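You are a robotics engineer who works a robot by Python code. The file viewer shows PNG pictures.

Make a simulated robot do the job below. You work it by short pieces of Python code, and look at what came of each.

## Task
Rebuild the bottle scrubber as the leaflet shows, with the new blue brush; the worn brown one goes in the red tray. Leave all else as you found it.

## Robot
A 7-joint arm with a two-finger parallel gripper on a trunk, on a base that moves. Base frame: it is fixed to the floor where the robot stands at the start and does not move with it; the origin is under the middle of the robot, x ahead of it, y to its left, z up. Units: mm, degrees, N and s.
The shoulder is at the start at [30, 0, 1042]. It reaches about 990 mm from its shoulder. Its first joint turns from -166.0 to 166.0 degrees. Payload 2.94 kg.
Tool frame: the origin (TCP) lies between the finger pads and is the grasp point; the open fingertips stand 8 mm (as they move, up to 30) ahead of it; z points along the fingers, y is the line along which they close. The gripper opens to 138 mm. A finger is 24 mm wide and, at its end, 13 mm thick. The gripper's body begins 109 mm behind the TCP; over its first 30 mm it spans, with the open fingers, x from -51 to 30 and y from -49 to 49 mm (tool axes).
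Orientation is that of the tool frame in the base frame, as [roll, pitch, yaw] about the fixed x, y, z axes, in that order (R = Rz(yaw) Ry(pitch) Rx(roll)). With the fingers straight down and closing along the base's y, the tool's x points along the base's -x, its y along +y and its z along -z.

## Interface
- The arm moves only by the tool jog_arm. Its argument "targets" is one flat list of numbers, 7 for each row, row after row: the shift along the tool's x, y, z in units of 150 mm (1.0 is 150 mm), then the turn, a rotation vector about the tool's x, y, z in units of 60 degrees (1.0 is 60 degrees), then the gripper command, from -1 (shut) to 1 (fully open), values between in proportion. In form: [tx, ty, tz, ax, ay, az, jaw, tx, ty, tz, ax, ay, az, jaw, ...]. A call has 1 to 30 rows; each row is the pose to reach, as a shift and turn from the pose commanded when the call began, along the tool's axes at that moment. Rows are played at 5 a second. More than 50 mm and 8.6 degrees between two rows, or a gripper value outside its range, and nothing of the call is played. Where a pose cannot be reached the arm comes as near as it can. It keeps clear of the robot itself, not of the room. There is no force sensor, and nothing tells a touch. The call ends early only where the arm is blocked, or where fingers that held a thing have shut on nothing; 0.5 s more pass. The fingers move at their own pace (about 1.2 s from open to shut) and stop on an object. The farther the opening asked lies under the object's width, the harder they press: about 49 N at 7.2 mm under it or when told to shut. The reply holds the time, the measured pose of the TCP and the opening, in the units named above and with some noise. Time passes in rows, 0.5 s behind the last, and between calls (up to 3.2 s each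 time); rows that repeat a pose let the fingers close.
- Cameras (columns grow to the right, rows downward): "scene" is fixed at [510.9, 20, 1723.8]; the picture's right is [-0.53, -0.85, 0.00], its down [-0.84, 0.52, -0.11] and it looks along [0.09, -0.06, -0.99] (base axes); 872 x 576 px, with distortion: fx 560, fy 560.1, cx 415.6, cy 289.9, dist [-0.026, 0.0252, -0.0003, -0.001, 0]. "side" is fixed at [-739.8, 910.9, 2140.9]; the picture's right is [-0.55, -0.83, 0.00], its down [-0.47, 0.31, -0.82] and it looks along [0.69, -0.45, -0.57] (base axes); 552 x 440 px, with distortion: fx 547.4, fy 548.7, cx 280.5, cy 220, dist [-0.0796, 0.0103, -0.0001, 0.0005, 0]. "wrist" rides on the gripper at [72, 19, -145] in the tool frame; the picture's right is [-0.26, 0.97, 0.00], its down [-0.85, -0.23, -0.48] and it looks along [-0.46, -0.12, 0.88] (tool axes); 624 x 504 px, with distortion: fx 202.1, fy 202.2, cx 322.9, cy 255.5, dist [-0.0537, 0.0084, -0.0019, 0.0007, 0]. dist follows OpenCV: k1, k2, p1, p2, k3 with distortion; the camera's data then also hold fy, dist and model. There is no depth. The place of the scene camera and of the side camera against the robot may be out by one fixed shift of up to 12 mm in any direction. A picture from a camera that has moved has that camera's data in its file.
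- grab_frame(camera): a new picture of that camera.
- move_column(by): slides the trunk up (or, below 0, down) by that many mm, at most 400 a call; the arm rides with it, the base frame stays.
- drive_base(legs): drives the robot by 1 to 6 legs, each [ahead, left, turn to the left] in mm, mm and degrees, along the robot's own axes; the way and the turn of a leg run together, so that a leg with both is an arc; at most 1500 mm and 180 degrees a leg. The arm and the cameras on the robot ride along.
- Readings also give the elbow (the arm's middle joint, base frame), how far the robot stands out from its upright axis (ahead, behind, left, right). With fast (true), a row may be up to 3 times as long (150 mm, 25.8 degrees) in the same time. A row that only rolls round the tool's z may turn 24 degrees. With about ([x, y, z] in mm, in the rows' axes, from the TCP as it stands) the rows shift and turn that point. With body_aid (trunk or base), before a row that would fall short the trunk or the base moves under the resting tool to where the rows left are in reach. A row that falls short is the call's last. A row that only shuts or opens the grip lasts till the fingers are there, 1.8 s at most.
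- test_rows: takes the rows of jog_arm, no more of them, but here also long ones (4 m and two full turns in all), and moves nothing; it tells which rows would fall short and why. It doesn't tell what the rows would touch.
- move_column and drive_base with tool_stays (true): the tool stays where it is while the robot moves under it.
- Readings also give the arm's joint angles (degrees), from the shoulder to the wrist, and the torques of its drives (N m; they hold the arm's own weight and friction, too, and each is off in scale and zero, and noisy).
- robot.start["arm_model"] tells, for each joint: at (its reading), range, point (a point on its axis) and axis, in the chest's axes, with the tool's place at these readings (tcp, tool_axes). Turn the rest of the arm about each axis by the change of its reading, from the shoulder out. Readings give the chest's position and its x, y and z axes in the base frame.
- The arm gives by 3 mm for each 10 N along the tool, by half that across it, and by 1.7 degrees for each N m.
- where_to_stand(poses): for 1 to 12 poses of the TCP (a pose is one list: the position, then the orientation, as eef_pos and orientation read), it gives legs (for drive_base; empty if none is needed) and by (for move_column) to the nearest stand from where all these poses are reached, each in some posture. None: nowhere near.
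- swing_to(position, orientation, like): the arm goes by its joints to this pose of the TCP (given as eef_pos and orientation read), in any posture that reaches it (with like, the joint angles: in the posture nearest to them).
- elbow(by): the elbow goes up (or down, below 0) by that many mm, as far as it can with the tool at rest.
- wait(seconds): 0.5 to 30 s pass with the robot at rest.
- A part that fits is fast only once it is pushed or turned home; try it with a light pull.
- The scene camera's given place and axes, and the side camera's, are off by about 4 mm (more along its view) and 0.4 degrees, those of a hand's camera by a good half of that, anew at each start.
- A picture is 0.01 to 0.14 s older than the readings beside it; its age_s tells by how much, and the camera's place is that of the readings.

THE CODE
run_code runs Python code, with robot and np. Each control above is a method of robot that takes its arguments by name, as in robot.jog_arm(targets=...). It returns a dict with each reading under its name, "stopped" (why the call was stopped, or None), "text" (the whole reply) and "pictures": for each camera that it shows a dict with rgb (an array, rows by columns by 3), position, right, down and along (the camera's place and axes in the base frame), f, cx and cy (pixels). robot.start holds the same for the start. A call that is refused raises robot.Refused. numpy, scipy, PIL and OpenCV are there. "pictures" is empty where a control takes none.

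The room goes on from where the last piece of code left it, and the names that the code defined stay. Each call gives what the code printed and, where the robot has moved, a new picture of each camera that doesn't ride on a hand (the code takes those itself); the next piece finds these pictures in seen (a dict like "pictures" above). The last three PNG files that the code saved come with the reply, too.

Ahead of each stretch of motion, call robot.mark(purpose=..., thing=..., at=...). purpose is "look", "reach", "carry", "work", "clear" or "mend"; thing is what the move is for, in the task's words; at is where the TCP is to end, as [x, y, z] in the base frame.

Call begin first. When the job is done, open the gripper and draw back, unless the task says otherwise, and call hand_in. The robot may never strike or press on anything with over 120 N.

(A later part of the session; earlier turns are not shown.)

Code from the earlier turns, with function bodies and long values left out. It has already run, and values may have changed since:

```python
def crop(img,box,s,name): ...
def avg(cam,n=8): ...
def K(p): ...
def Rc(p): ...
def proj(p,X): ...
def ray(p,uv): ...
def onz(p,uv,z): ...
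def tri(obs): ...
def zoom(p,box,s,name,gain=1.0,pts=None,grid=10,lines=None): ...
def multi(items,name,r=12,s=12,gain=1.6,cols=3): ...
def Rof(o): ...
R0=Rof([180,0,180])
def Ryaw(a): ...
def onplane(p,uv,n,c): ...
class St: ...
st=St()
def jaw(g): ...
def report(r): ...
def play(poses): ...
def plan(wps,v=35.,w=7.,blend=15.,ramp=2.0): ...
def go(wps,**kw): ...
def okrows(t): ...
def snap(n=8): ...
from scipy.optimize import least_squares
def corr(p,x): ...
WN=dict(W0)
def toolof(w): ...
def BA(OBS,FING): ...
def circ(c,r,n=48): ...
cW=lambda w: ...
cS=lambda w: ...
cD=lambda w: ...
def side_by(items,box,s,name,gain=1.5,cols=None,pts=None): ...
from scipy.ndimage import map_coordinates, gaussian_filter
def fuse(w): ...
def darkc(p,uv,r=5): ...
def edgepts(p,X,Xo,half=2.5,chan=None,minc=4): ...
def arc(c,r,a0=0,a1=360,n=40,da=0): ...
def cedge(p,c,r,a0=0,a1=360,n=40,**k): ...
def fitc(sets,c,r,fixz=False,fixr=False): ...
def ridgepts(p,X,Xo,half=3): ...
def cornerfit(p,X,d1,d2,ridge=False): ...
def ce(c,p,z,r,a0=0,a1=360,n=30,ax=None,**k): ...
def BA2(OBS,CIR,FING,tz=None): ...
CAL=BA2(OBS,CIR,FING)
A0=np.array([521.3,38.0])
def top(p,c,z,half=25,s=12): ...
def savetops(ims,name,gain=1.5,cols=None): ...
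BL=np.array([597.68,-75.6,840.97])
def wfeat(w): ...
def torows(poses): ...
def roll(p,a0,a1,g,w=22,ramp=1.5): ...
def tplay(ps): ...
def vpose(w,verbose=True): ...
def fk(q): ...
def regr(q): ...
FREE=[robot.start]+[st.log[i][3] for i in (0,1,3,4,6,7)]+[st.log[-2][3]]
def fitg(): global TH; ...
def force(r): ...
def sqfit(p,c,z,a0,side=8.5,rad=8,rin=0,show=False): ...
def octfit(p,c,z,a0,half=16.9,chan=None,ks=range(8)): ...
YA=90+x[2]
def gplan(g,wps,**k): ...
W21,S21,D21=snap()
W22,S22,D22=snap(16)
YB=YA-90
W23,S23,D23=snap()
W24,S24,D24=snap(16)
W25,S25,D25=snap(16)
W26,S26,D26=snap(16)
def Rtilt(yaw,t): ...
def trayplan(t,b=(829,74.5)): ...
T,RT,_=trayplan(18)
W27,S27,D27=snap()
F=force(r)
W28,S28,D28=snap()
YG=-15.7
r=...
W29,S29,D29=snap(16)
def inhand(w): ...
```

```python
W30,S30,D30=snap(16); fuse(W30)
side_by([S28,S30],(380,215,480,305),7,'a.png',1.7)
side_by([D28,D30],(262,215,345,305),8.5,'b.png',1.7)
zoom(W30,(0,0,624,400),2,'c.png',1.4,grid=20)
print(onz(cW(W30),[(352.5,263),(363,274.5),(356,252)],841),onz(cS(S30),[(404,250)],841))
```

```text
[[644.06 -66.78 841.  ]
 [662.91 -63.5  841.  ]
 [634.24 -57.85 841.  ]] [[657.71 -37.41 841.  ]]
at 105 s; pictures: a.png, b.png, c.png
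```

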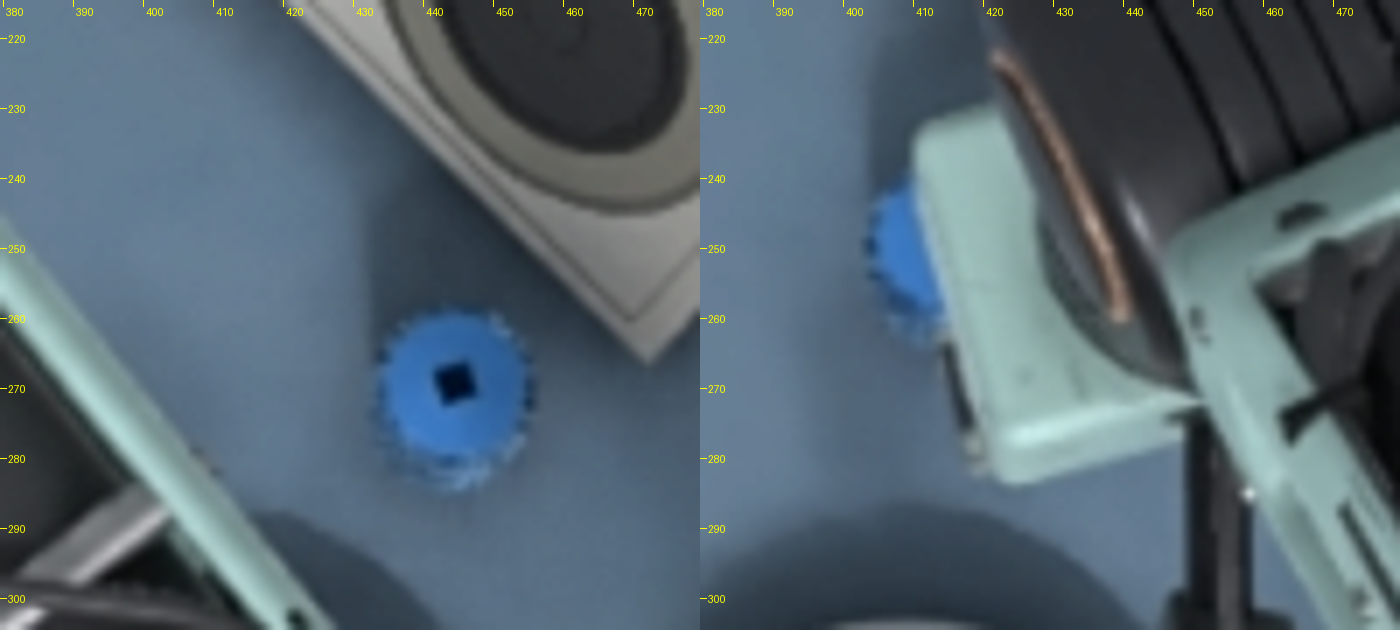

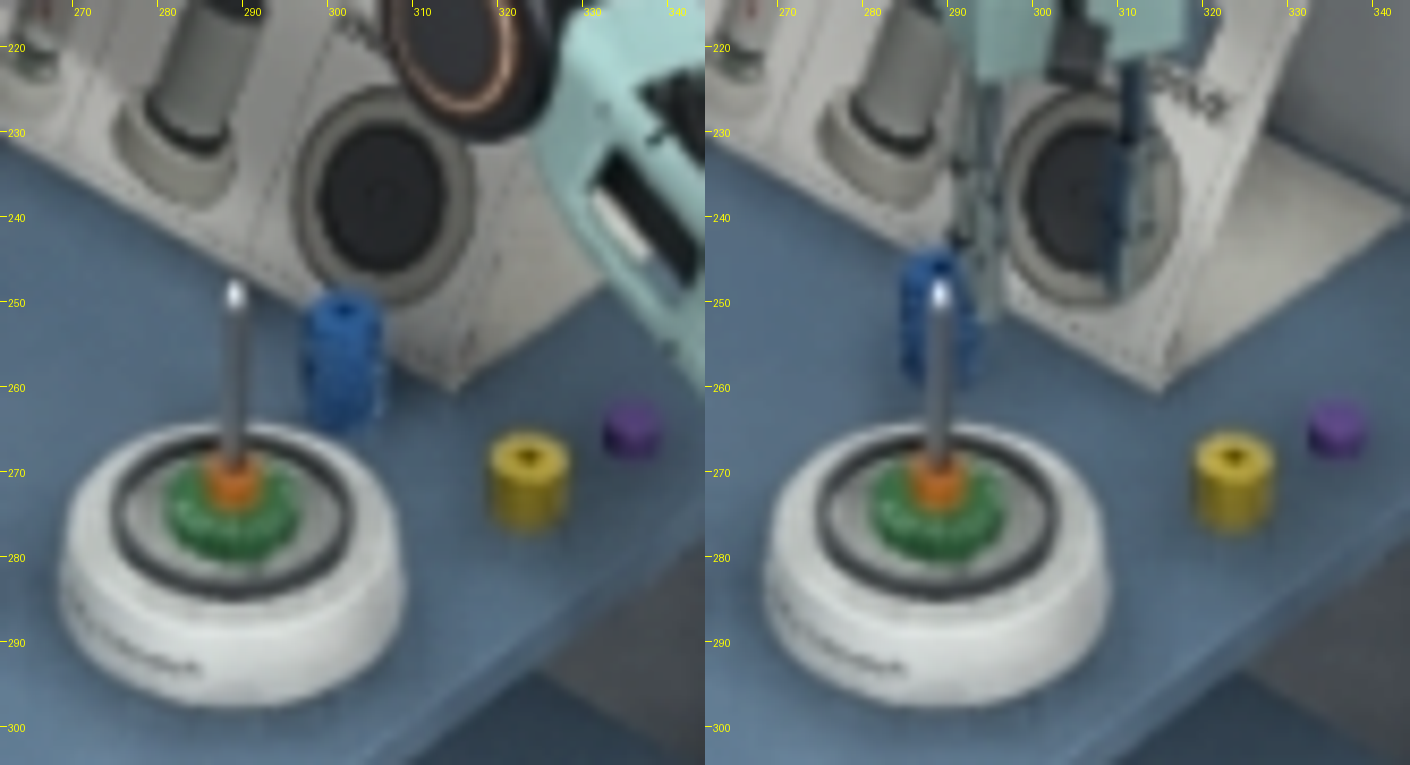

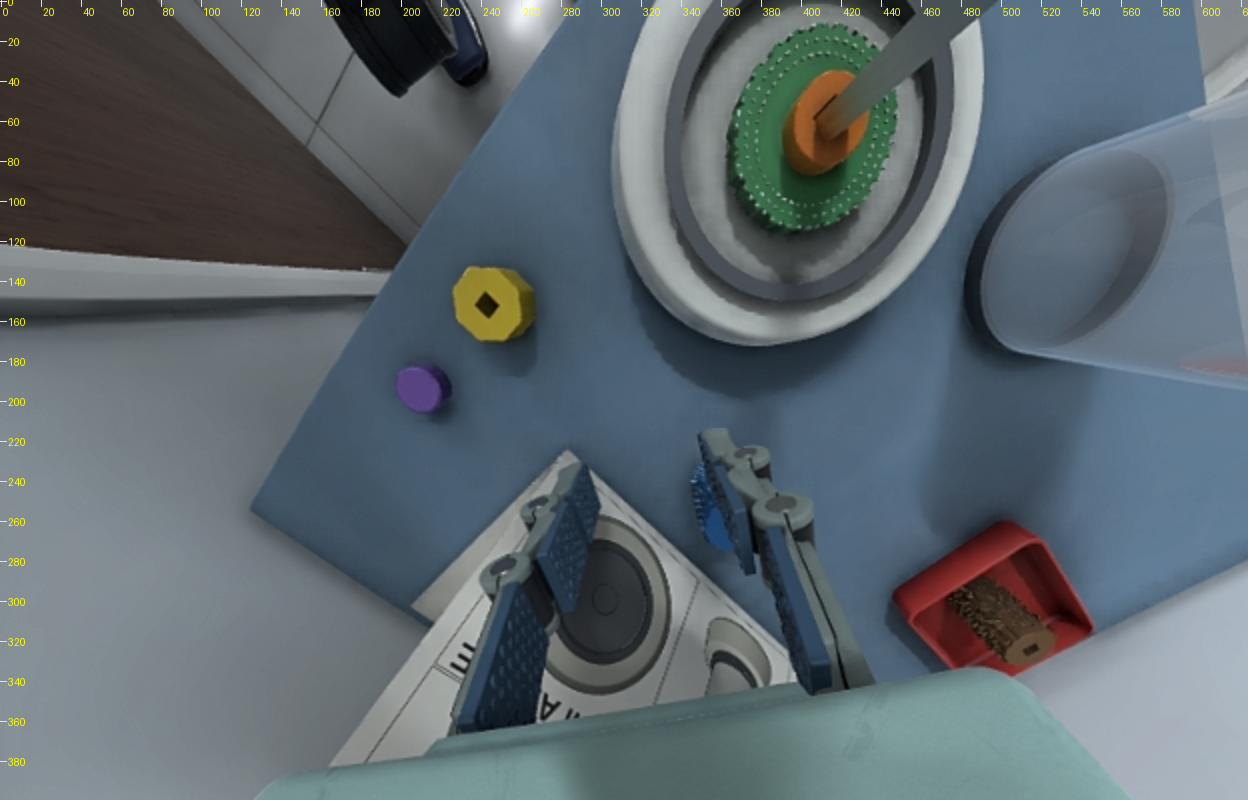

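```python
B2=np.array([649.3,-51.3,841])
robot.mark(purpose='reach',thing='new blue brush',at=B2.tolist())
r=tplay(plan([((623,-64,890),None,52),((649.3,-51.8,882),None,52)],v=20,blend=25,ramp=1.5))
W31,S31,D31=snap(16); fuse(W31); FREE.append(st.log[-1][3]); fitg()
u=darkc(W31,proj(cW(W31),B2)[0],9); c=onz(cW(W31),u,841)[0]; print(c)
for a in (-30,0,30): print(W31['tool'][0],sqfit(cW(W31),c,841,a))
c=onz(inhand(W31),u,-41)[0]; print('blue',sqfit(inhand(W31),c,-41,0))
zoom(W31,(270,180,380,280),10,'a.png',1.6)
```

```text
t 106.1 pos [650.1, -51.3, 882.0] err [0.8 0.5 0. ] rot err [ 0.03  0.1  -0.2 ] gap 51.1 stopped None
   q [6.1, 47.2, 2.5, 66.5, -2.2, 66.4, 12.3] tau [0.46, -31.62, 0.91, -6.87, -0.25, 0.21, 0.0] chest [-1.1, -0.7, 1042.0]
[651.99 -52.57 841.  ]
[649.85 -51.47 881.95] (array([652.31, -52.72, -13.04,   8.76,   0.46,  56.98,  11.63]), 5.2)
[649.85 -51.47 881.95] (array([652.31, -52.72, -13.03,   8.76,   0.46,  56.98,  11.62]), 5.2)
[649.85 -51.47 881.95] (array([652.31, -52.72, -13.04,   8.76,   0.46,  56.98, -11.63]), 5.2)
blue (array([ 2.76, -0.51,  2.92,  8.76,  0.46, 56.98, 11.62]), 5.2)
at 106 s; pictures: scene, side, a.png
```

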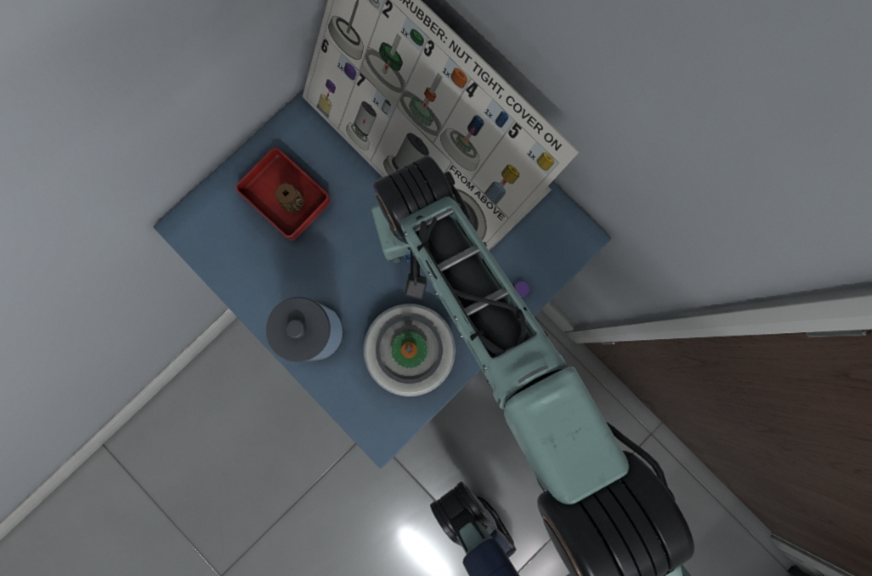

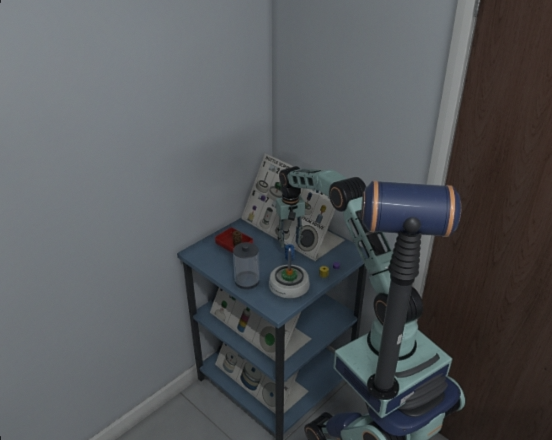

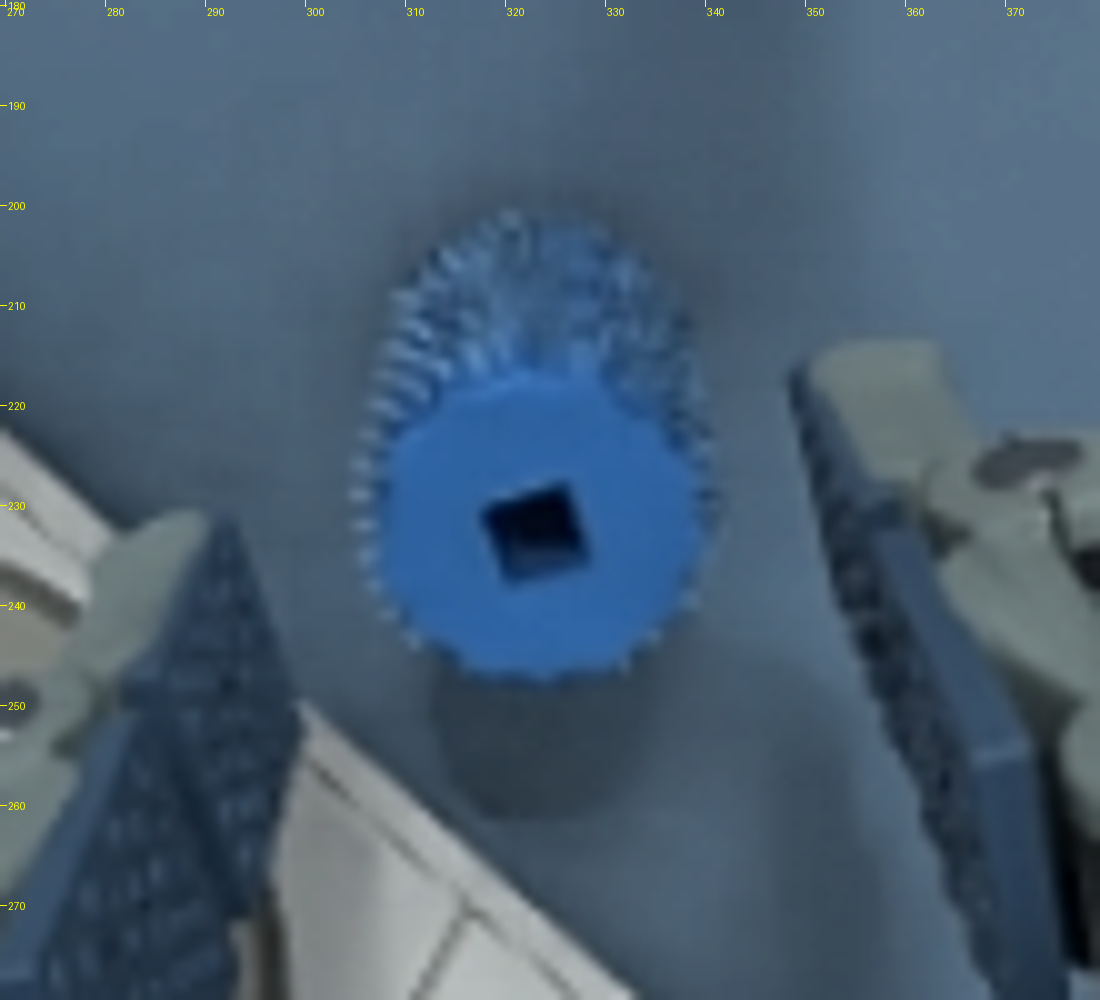

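```python
YG=-13.0; PB=np.array([650.6,-53.1,841.])
robot.mark(purpose='reach',thing='new blue brush',at=PB.tolist())
ps=plan([(PB+[0,0,25],Ryaw(YG),50),(PB,None,46)],v=14,ramp=1.5); ps.append((ps[-1][0],ps[-1][1],0))
r=tplay(ps); print(force(r))
W32,S32,D32=snap(16); fuse(W32)
def sqedge(p,c,z,a0,side=8.6):
    x=np.array([c[0],c[1],a0,side],float); g=p['rgbf']@np.array([.299,.587,.114])
    for it in range(3):
        E=[]
        for k in range(4):
            a=np.radians(x[2]+90*k); n=np.array([np.cos(a),np.sin(a),0]); t=np.array([-n[1],n[0],0]); s=np.linspace(-1.6,1.6,65); e=[]
            for ti in np.linspace(-3,3,13):
                X=np.array([x[0],x[1],z])+ti*t+(x[3]/2+s)[:,None]*n; q=proj(p,X); v=map_coordinates(g,[q[:,1],q[:,0]],order=1)
                lo,hi=v[:8].mean(),v[-8:].mean()
                if abs(hi-lo)>6: e.append((np.array([x[0],x[1],z])+ti*t+(x[3]/2+1.6-3.2*((v-lo)/(hi-lo)).mean())*n)[:2])
            if e: E.append((k,np.array(e)))
        f=lambda x:np.concatenate([(e-x[:2])@[np.cos(np.radians(x[2]+90*k)),np.sin(np.radians(x[2]+90*k))]-x[3]/2 for k,e in E])
        s=least_squares(f,x,loss='soft_l1',f_scale=.15); x=s.x
    return x,np.median(abs(s.fun)).round(2),len(s.fun)
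for n,w,z in (('old',W26,0),('old',W27,0),('slv',W21,-6),('slv',W22,-6),('blue',W32,0)): print(n,sqedge(inhand(w),(1.2,.4),z,0),sqfit(inhand(w),(1.2,.4),z,0)[0][:4])
side_by([W26,W32],(290,195,360,275),10,'a.png',1.8)
```

```text
t 108.1 pos [650.6, -53.1, 840.5] err [ 0.   0.  -0.5] rot err [-0.   0.  -0.1] gap 35.5 stopped None
   q [6.5, 50.0, 3.0, 68.2, -2.6, 61.9, 9.7] tau [0.5, -31.99, 0.88, -6.49, -0.24, 0.22, -0.04] chest [-1.2, -0.7, 1042.0]
[ 0.06  0.04 -0.48]
old (array([1.41, 0.12, 0.26, 8.79]), np.float64(0.05), 52) [1.14 0.37 0.7  8.72]
old (array([ 1.41,  0.07, -0.31,  8.83]), np.float64(0.06), 52) [ 1.41  0.38 -0.36  8.95]
slv (array([ 1.23,  0.3 , -0.33,  8.51]), np.float64(0.04), 52) [ 0.92  0.57 -2.01  8.95]
slv (array([ 1.16,  0.27, -0.01,  8.59]), np.float64(0.04), 52) [ 1.1   0.35 -0.5   8.81]
blue (array([ 1.97,  0.18, -0.27,  8.79]), np.float64(0.06), 52) [ 1.7   0.2  -0.44  8.84]
at 108 s; pictures: scene, side, a.png
```

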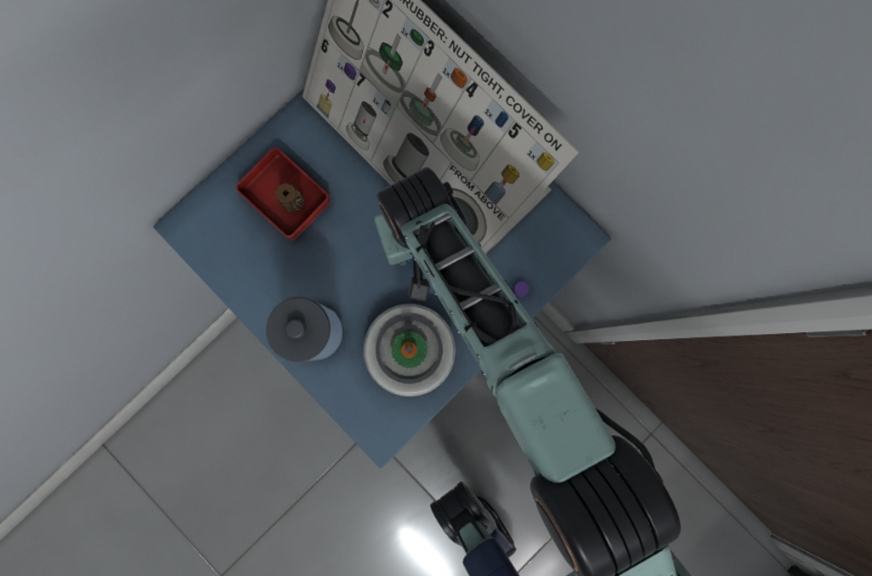

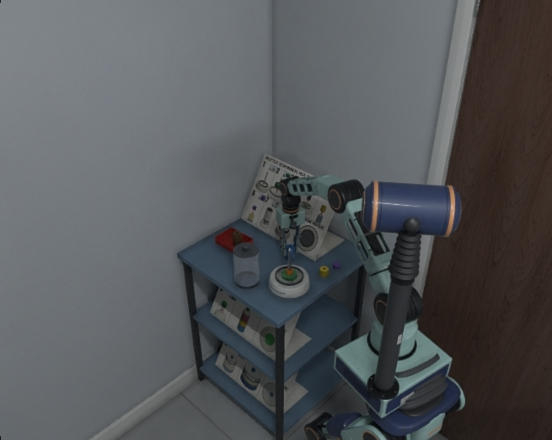

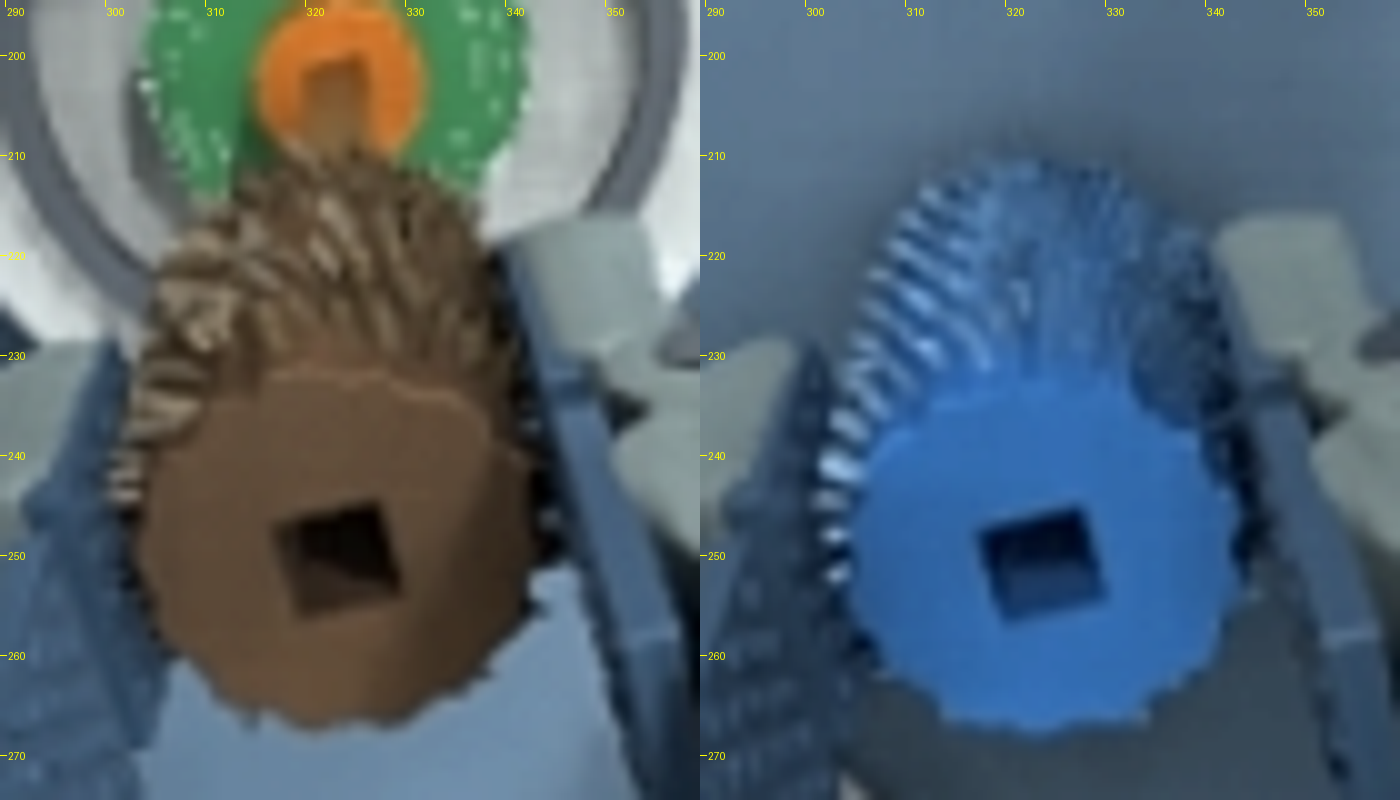

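```python
robot.mark(purpose='carry',thing='new blue brush',at=[520.5,38.3,913])
r=tplay(plan([(PB+[0,0,60],None,0),((590,-10,1040),Ryaw(4),0),((520.5,38.3,1052),Ryaw(YB),0),((520.5,38.3,1021),None,0)],v=[22,32,26,10],blend=20,ramp=1.5)); print(force(r))
W33,S33,D33=snap(16); fuse(W33); FREE.append(st.log[-1][3]); fitg()
print('blue',sqedge(inhand(W33),(1.9,.2),0,0))
ORC=(1,-1,0)
def feats2(w,c=None,orange=True):
    c=c or cW(w); cam=np.array(c['position']); F=[]
    a=np.degrees(np.arctan2(cam[1]-A0[1],cam[0]-A0[0]))
    F.append(('ringo',cedge(c,(*A0,832.6),53,a-110,a+110,70,half=2)))
    F.append(('base',cedge(c,(*A0,786),75.5,a-60,a+60,50,half=2.5)))
    if orange: F.append(('or',cedge(c,(*A0,851),11.5,a-120,a+120,30,half=2,chan=ORC)))
    return F
def axisin(w,orange=True):
    """circle centres, less the tool's place, using only the tool's height and attitude from the readings"""
    c=cW(w); out={}
    for k,e in feats2(w,orange=orange):
        z,rr={'ringo':(832.6,53.2),'base':(786,75.5),'or':(851,11.5)}[k]
        x,m=fitc([(c,e)],(*A0,z),rr,fixz=True,fixr=True); out[k]=x[:2]-w['tool'][0][:2]
    return out
for w in (W24,W25,W26,W33): print(w['tool'][0],axisin(w,w in (W26,W33) if False else (w is W26 or w is W33)))
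side_by([W26,W33],(270,135,380,280),6.5,'a.png',1.6,pts=[np.concatenate([e for k,e in feats2(w)]) for w in (W26,W33)])
side_by([D26,D33],(260,215,320,305),10,'c.png')
```

```text
t 111.7 pos [520.8, 38.3, 1021.7] err [0.3 0.  0.7] rot err [-0.02  0.1  -0.17] gap 35.5 stopped None
   q [3.3, 19.3, 10.0, 89.3, -3.5, 71.7, -5.5] tau [0.27, -22.26, 1.09, -6.96, -0.23, 0.2, -0.01] chest [-1.1, -0.7, 1042.0]
[ 0.03 -0.01 -0.47]
blue (array([1.97, 0.26, 0.22, 8.69]), np.float64(0.03), 52)
[521.6  37.  961.9] {'ringo': array([0.03, 1.  ]), 'base': array([-0.79,  1.  ])}
[521.37  37.64 913.42] {'ringo': array([ 0.75, -0.1 ]), 'base': array([-0.03, -0.12])}
[521.48  37.55 996.31] {'ringo': array([-0.21,  0.58]), 'base': array([-1.  ,  0.65]), 'or': array([-2.54,  1.03])}
[ 521.42   38.27 1021.83] {'ringo': array([ 0.06, -0.3 ]), 'base': array([-0.8 , -0.25]), 'or': array([-2.29,  0.12])}
at 112 s; pictures: scene, side, a.png, c.png
```

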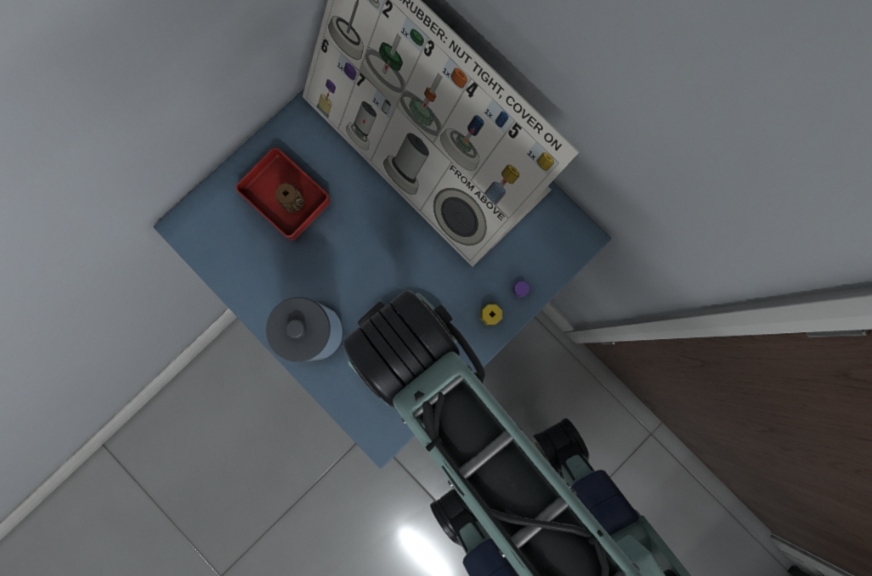

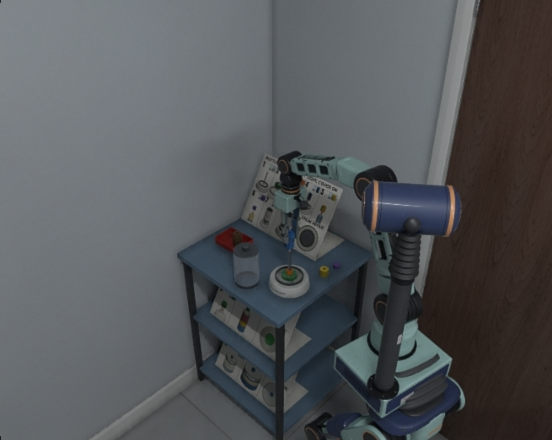

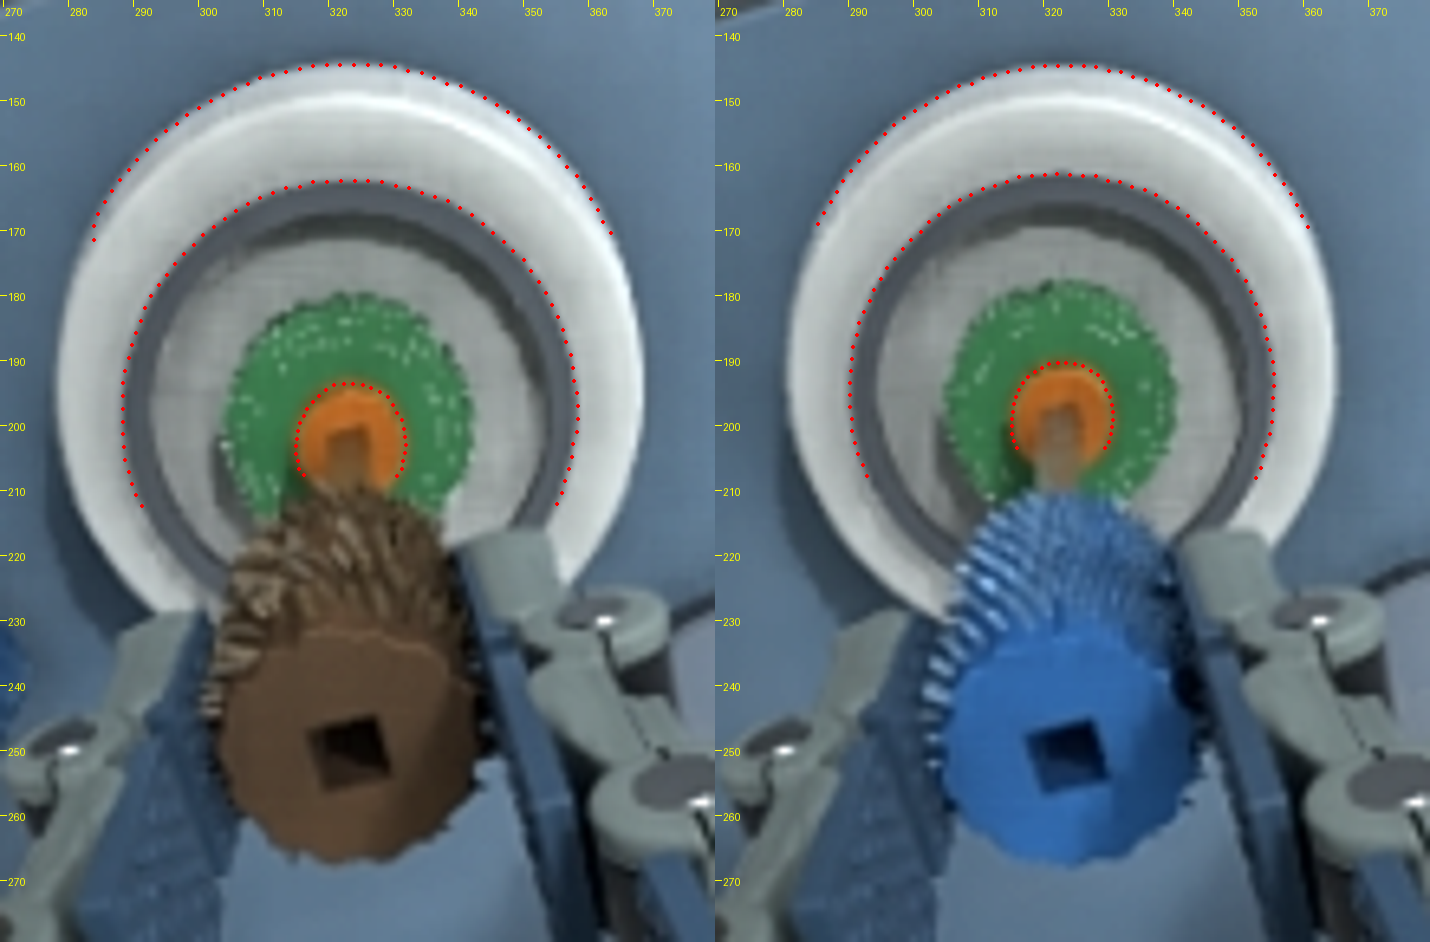

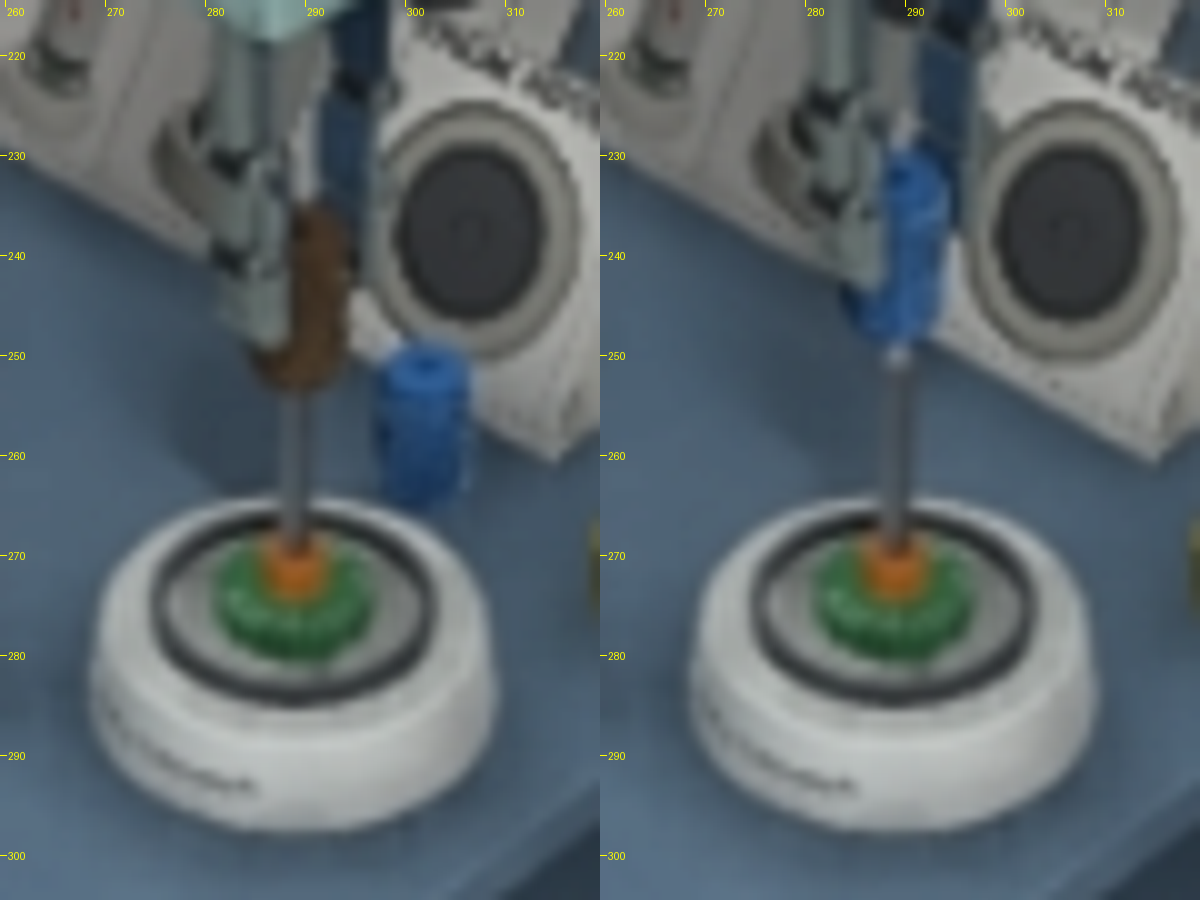

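```python
robot.mark(purpose='carry',thing='new blue brush',at=[520.2,37.5,913])
r=tplay(plan([((520.1,37.45,1017),Ryaw(YB+.2),0),((520.1,37.45,1000),None,0)],v=4,blend=1,ramp=1)); F=force(r); print(F)
W34,S34,D34=snap(16); fuse(W34); print(W34['tool'][0],axisin(W34)); print('blue',sqedge(inhand(W34),(1.9,.2),0,0))
side_by([W26,W34],(270,135,380,280),6.5,'a.png',1.6)
```

```text
t 113.4 pos [518.9, 38.3, 999.4] err [-1.2   0.85 -0.6 ] rot err [0.05 0.22 0.13] gap 35.5 stopped None
   q [3.4, 20.1, 9.9, 91.7, -3.6, 68.7, -6.0] tau [0.48, -21.15, 0.71, -7.83, -0.38, -0.26, -0.02] chest [-1.4, -0.6, 1042.0]
[-1.72  0.38  0.23]
[519.54  38.24 999.38] {'ringo': array([1.37, 0.99]), 'base': array([0.72, 1.01]), 'or': array([-0.61,  1.13])}
blue (array([1.98, 0.28, 0.33, 8.68]), np.float64(0.03), 52)
at 113 s; pictures: scene, side, a.png
```

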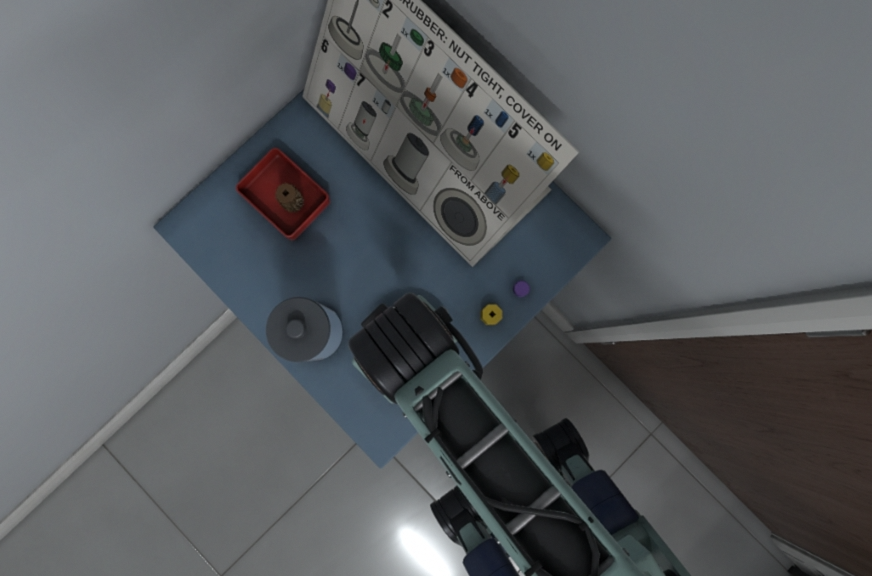

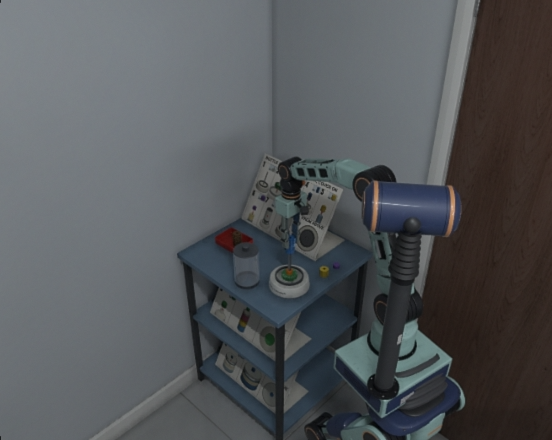

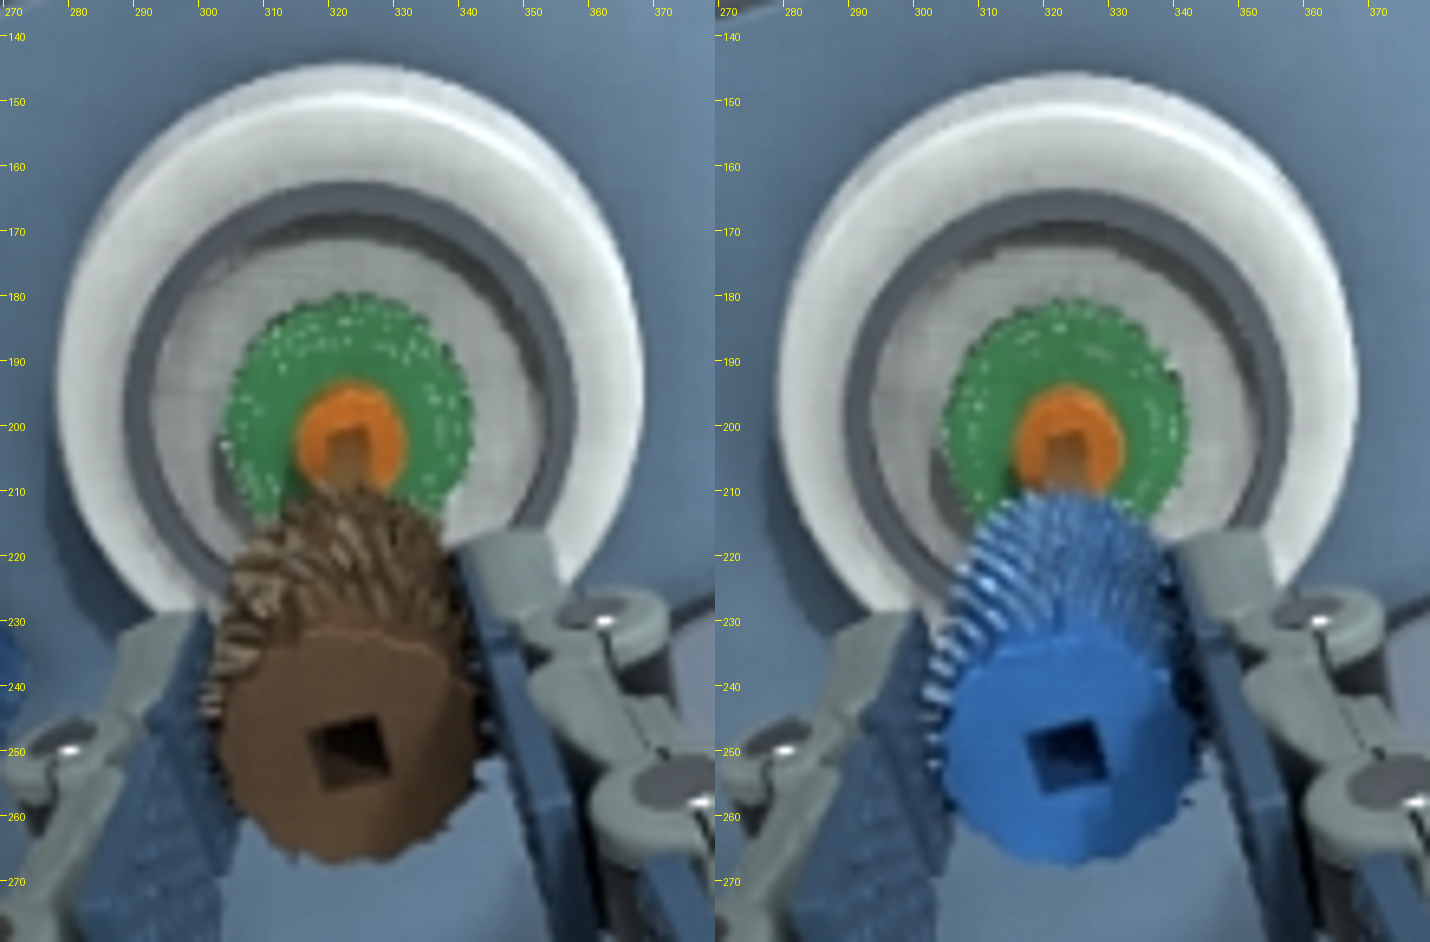

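```python
robot.mark(purpose='carry',thing='new blue brush',at=[520.1,37.6,911])
r=tplay(plan([((519.9,37.55,985),None,0),((520.1,37.6,920),None,0),((520.1,37.6,911),None,0)],v=[6,11,4],blend=1,ramp=1)); F=force(r); print(F)
W35,S35,D35=snap(16); fuse(W35); print(W35['tool'][0],axisin(W35,False))
side_by([W25,W35],(270,145,380,290),6.5,'a.png',1.6)
side_by([D25,D35],(260,215,320,305),10,'c.png')
print('sleeve',sqedge(cS(S35),(500,-107),811,13),octfit(cS(S35),(500,-107),811,13))
print('sleeve before',octfit(cS(S24),(500,-107),811,13))
```

```text
t 115.8 pos [519.8, 38.0, 915.0] err [-0.3  0.4  4. ] rot err [-0.   -0.    0.13] gap 35.5 stopped None
   q [4.8, 25.3, 11.8, 99.0, -6.0, 56.3, -4.0] tau [0.33, -15.79, 0.73, -4.77, -0.29, -0.81, 0.03] chest [-2.1, -0.7, 1041.8]
[-3.65 -0.18 12.61]
[519.89  38.02 915.39] {'ringo': array([1.8 , 0.19]), 'base': array([1.2 , 0.23])}
sleeve (array([ 499.23, -106.37,   12.32,    8.08]), np.float64(0.04), 52) (array([ 498.76, -105.98,   12.35,   15.95]), np.float64(0.13))
sleeve before (array([ 498.82, -105.96,   11.91,   15.96]), np.float64(0.13))
at 116 s; pictures: scene, side, a.png, c.png
```

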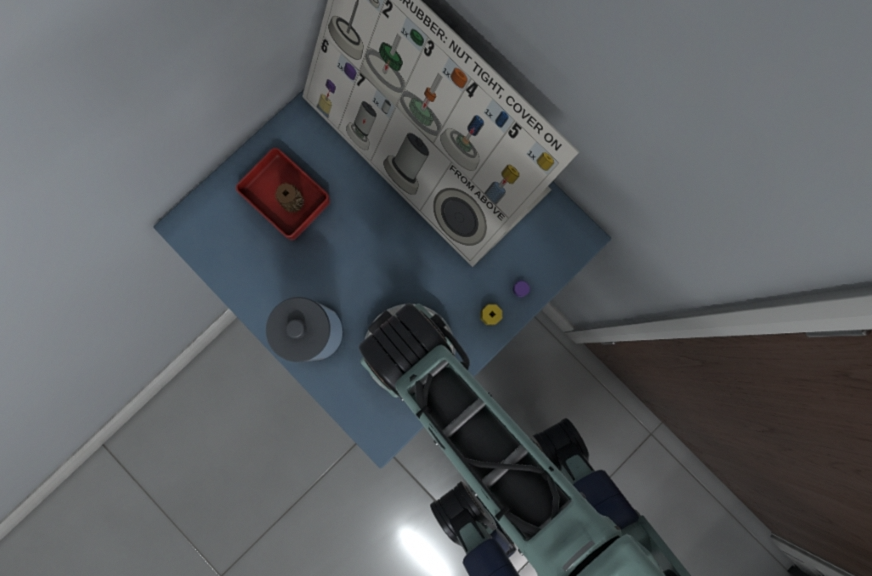

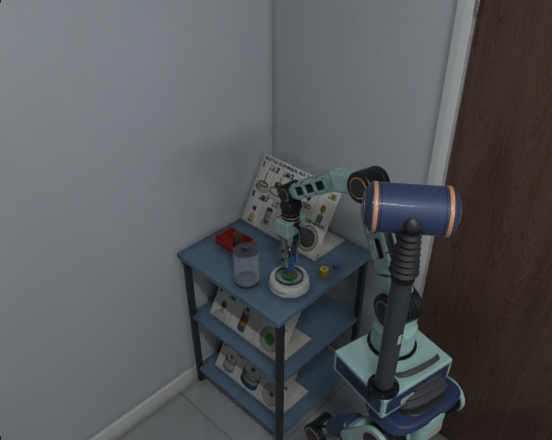

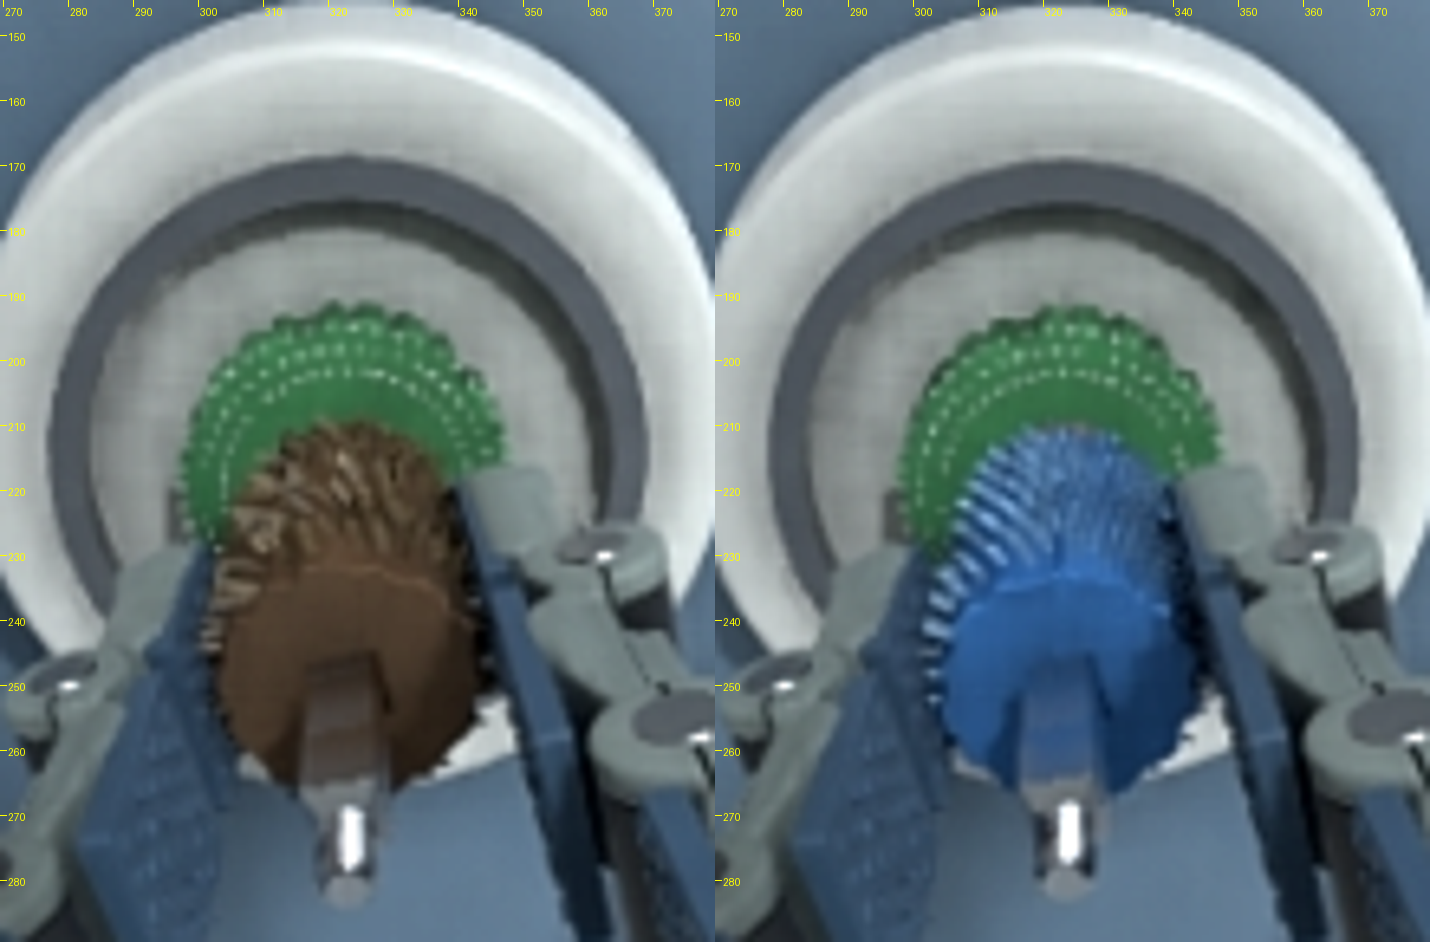

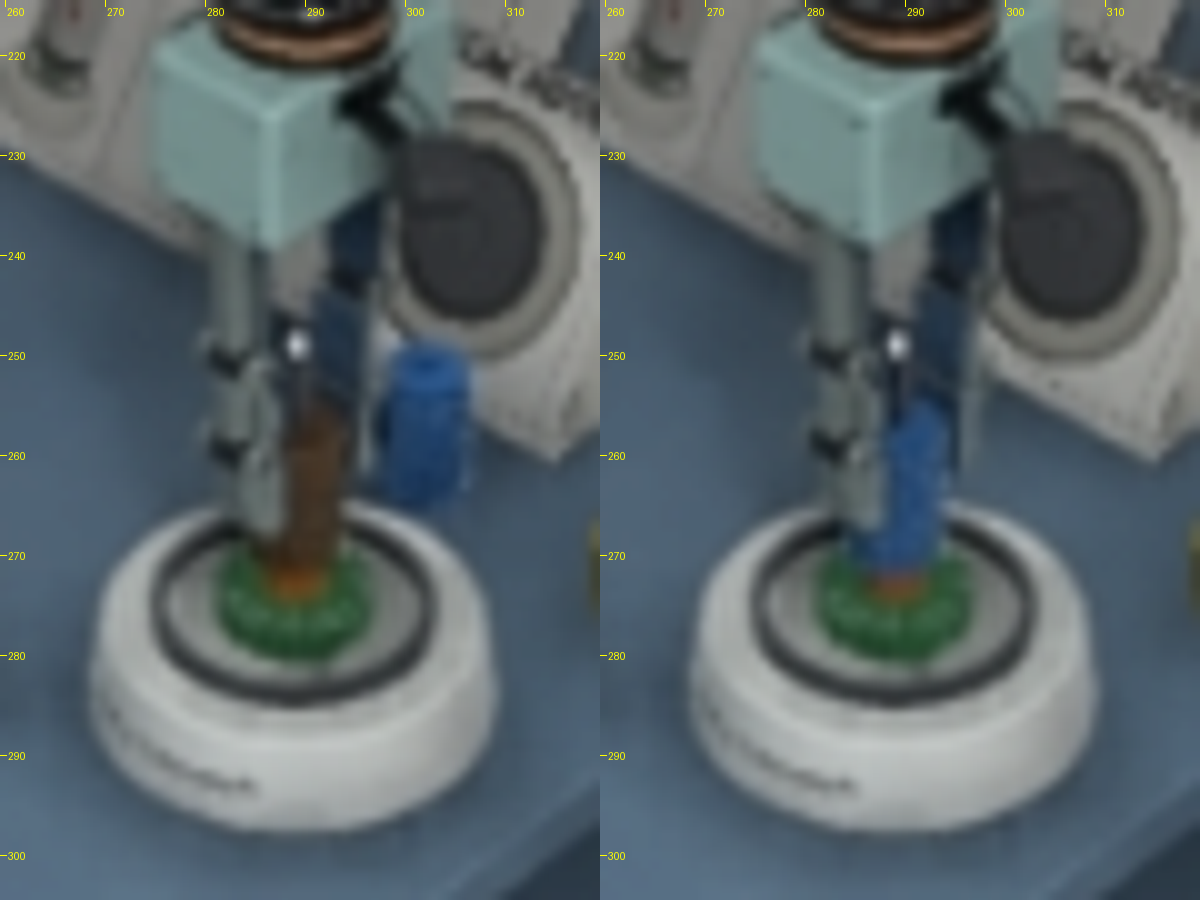

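```python
robot.mark(purpose='clear',thing='new blue brush',at=[520.5,37.8,962])
r=tplay(gplan(52,[((520.5,37.8,962),None,52)],v=20,ramp=1))
W36,S36,D36=snap(16); fuse(W36); FREE.append(st.log[-1][3])
robot.mark(purpose='reach',thing='yellow sleeve',at=[500,-108,816.5])
r=tplay(plan([((520.5,37.8,1015),Ryaw(YB+12),52),((503,-85,1000),Ryaw(70),52),((500,-108,900),Ryaw(YA),52),((500,-108,860),None,52)],v=[22,30,30,18],w=8.2,blend=25,ramp=1.5))
W37,S37,D37=snap(16); fuse(W37); FREE.append(st.log[-1][3]); fitg()
for w in (W23,W37): print(sqedge(inhand(w),(1,.3),-49,0))
side_by([W23,W37],(280,190,370,280),7,'a.png',2)
side_by([W24,W36],(295,200,350,260),12,'b.png',2)
```

```text
t 117.6 pos [520.9, 38.0, 963.2] err [0.4 0.2 1.2] rot err [0.1  0.02 0.13] gap 51.9 stopped None
   q [5.0, 22.1, 12.1, 95.4, -5.0, 63.0, -4.7] tau [-0.37, -22.35, 0.84, -6.88, -0.24, 0.34, -0.03] chest [-1.2, -0.7, 1041.6]
t 121.4 pos [500.5, -108.2, 860.2] err [ 0.5 -0.2  0.2] rot err [0.1  0.02 0.13] gap 51.9 stopped None
   q [28.5, 29.6, 19.8, 104.2, -12.9, 48.5, -105.5] tau [0.19, -23.64, 1.68, -5.04, -0.21, 0.19, 0.03] chest [-1.2, -0.7, 1041.6]
(array([ 1.22,  0.53, -0.15,  8.35]), np.float64(0.04), 52)
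(array([ 1.1 ,  0.36, -0.54,  8.39]), np.float64(0.05), 52)
at 121 s; pictures: scene, side, a.png, b.png
```

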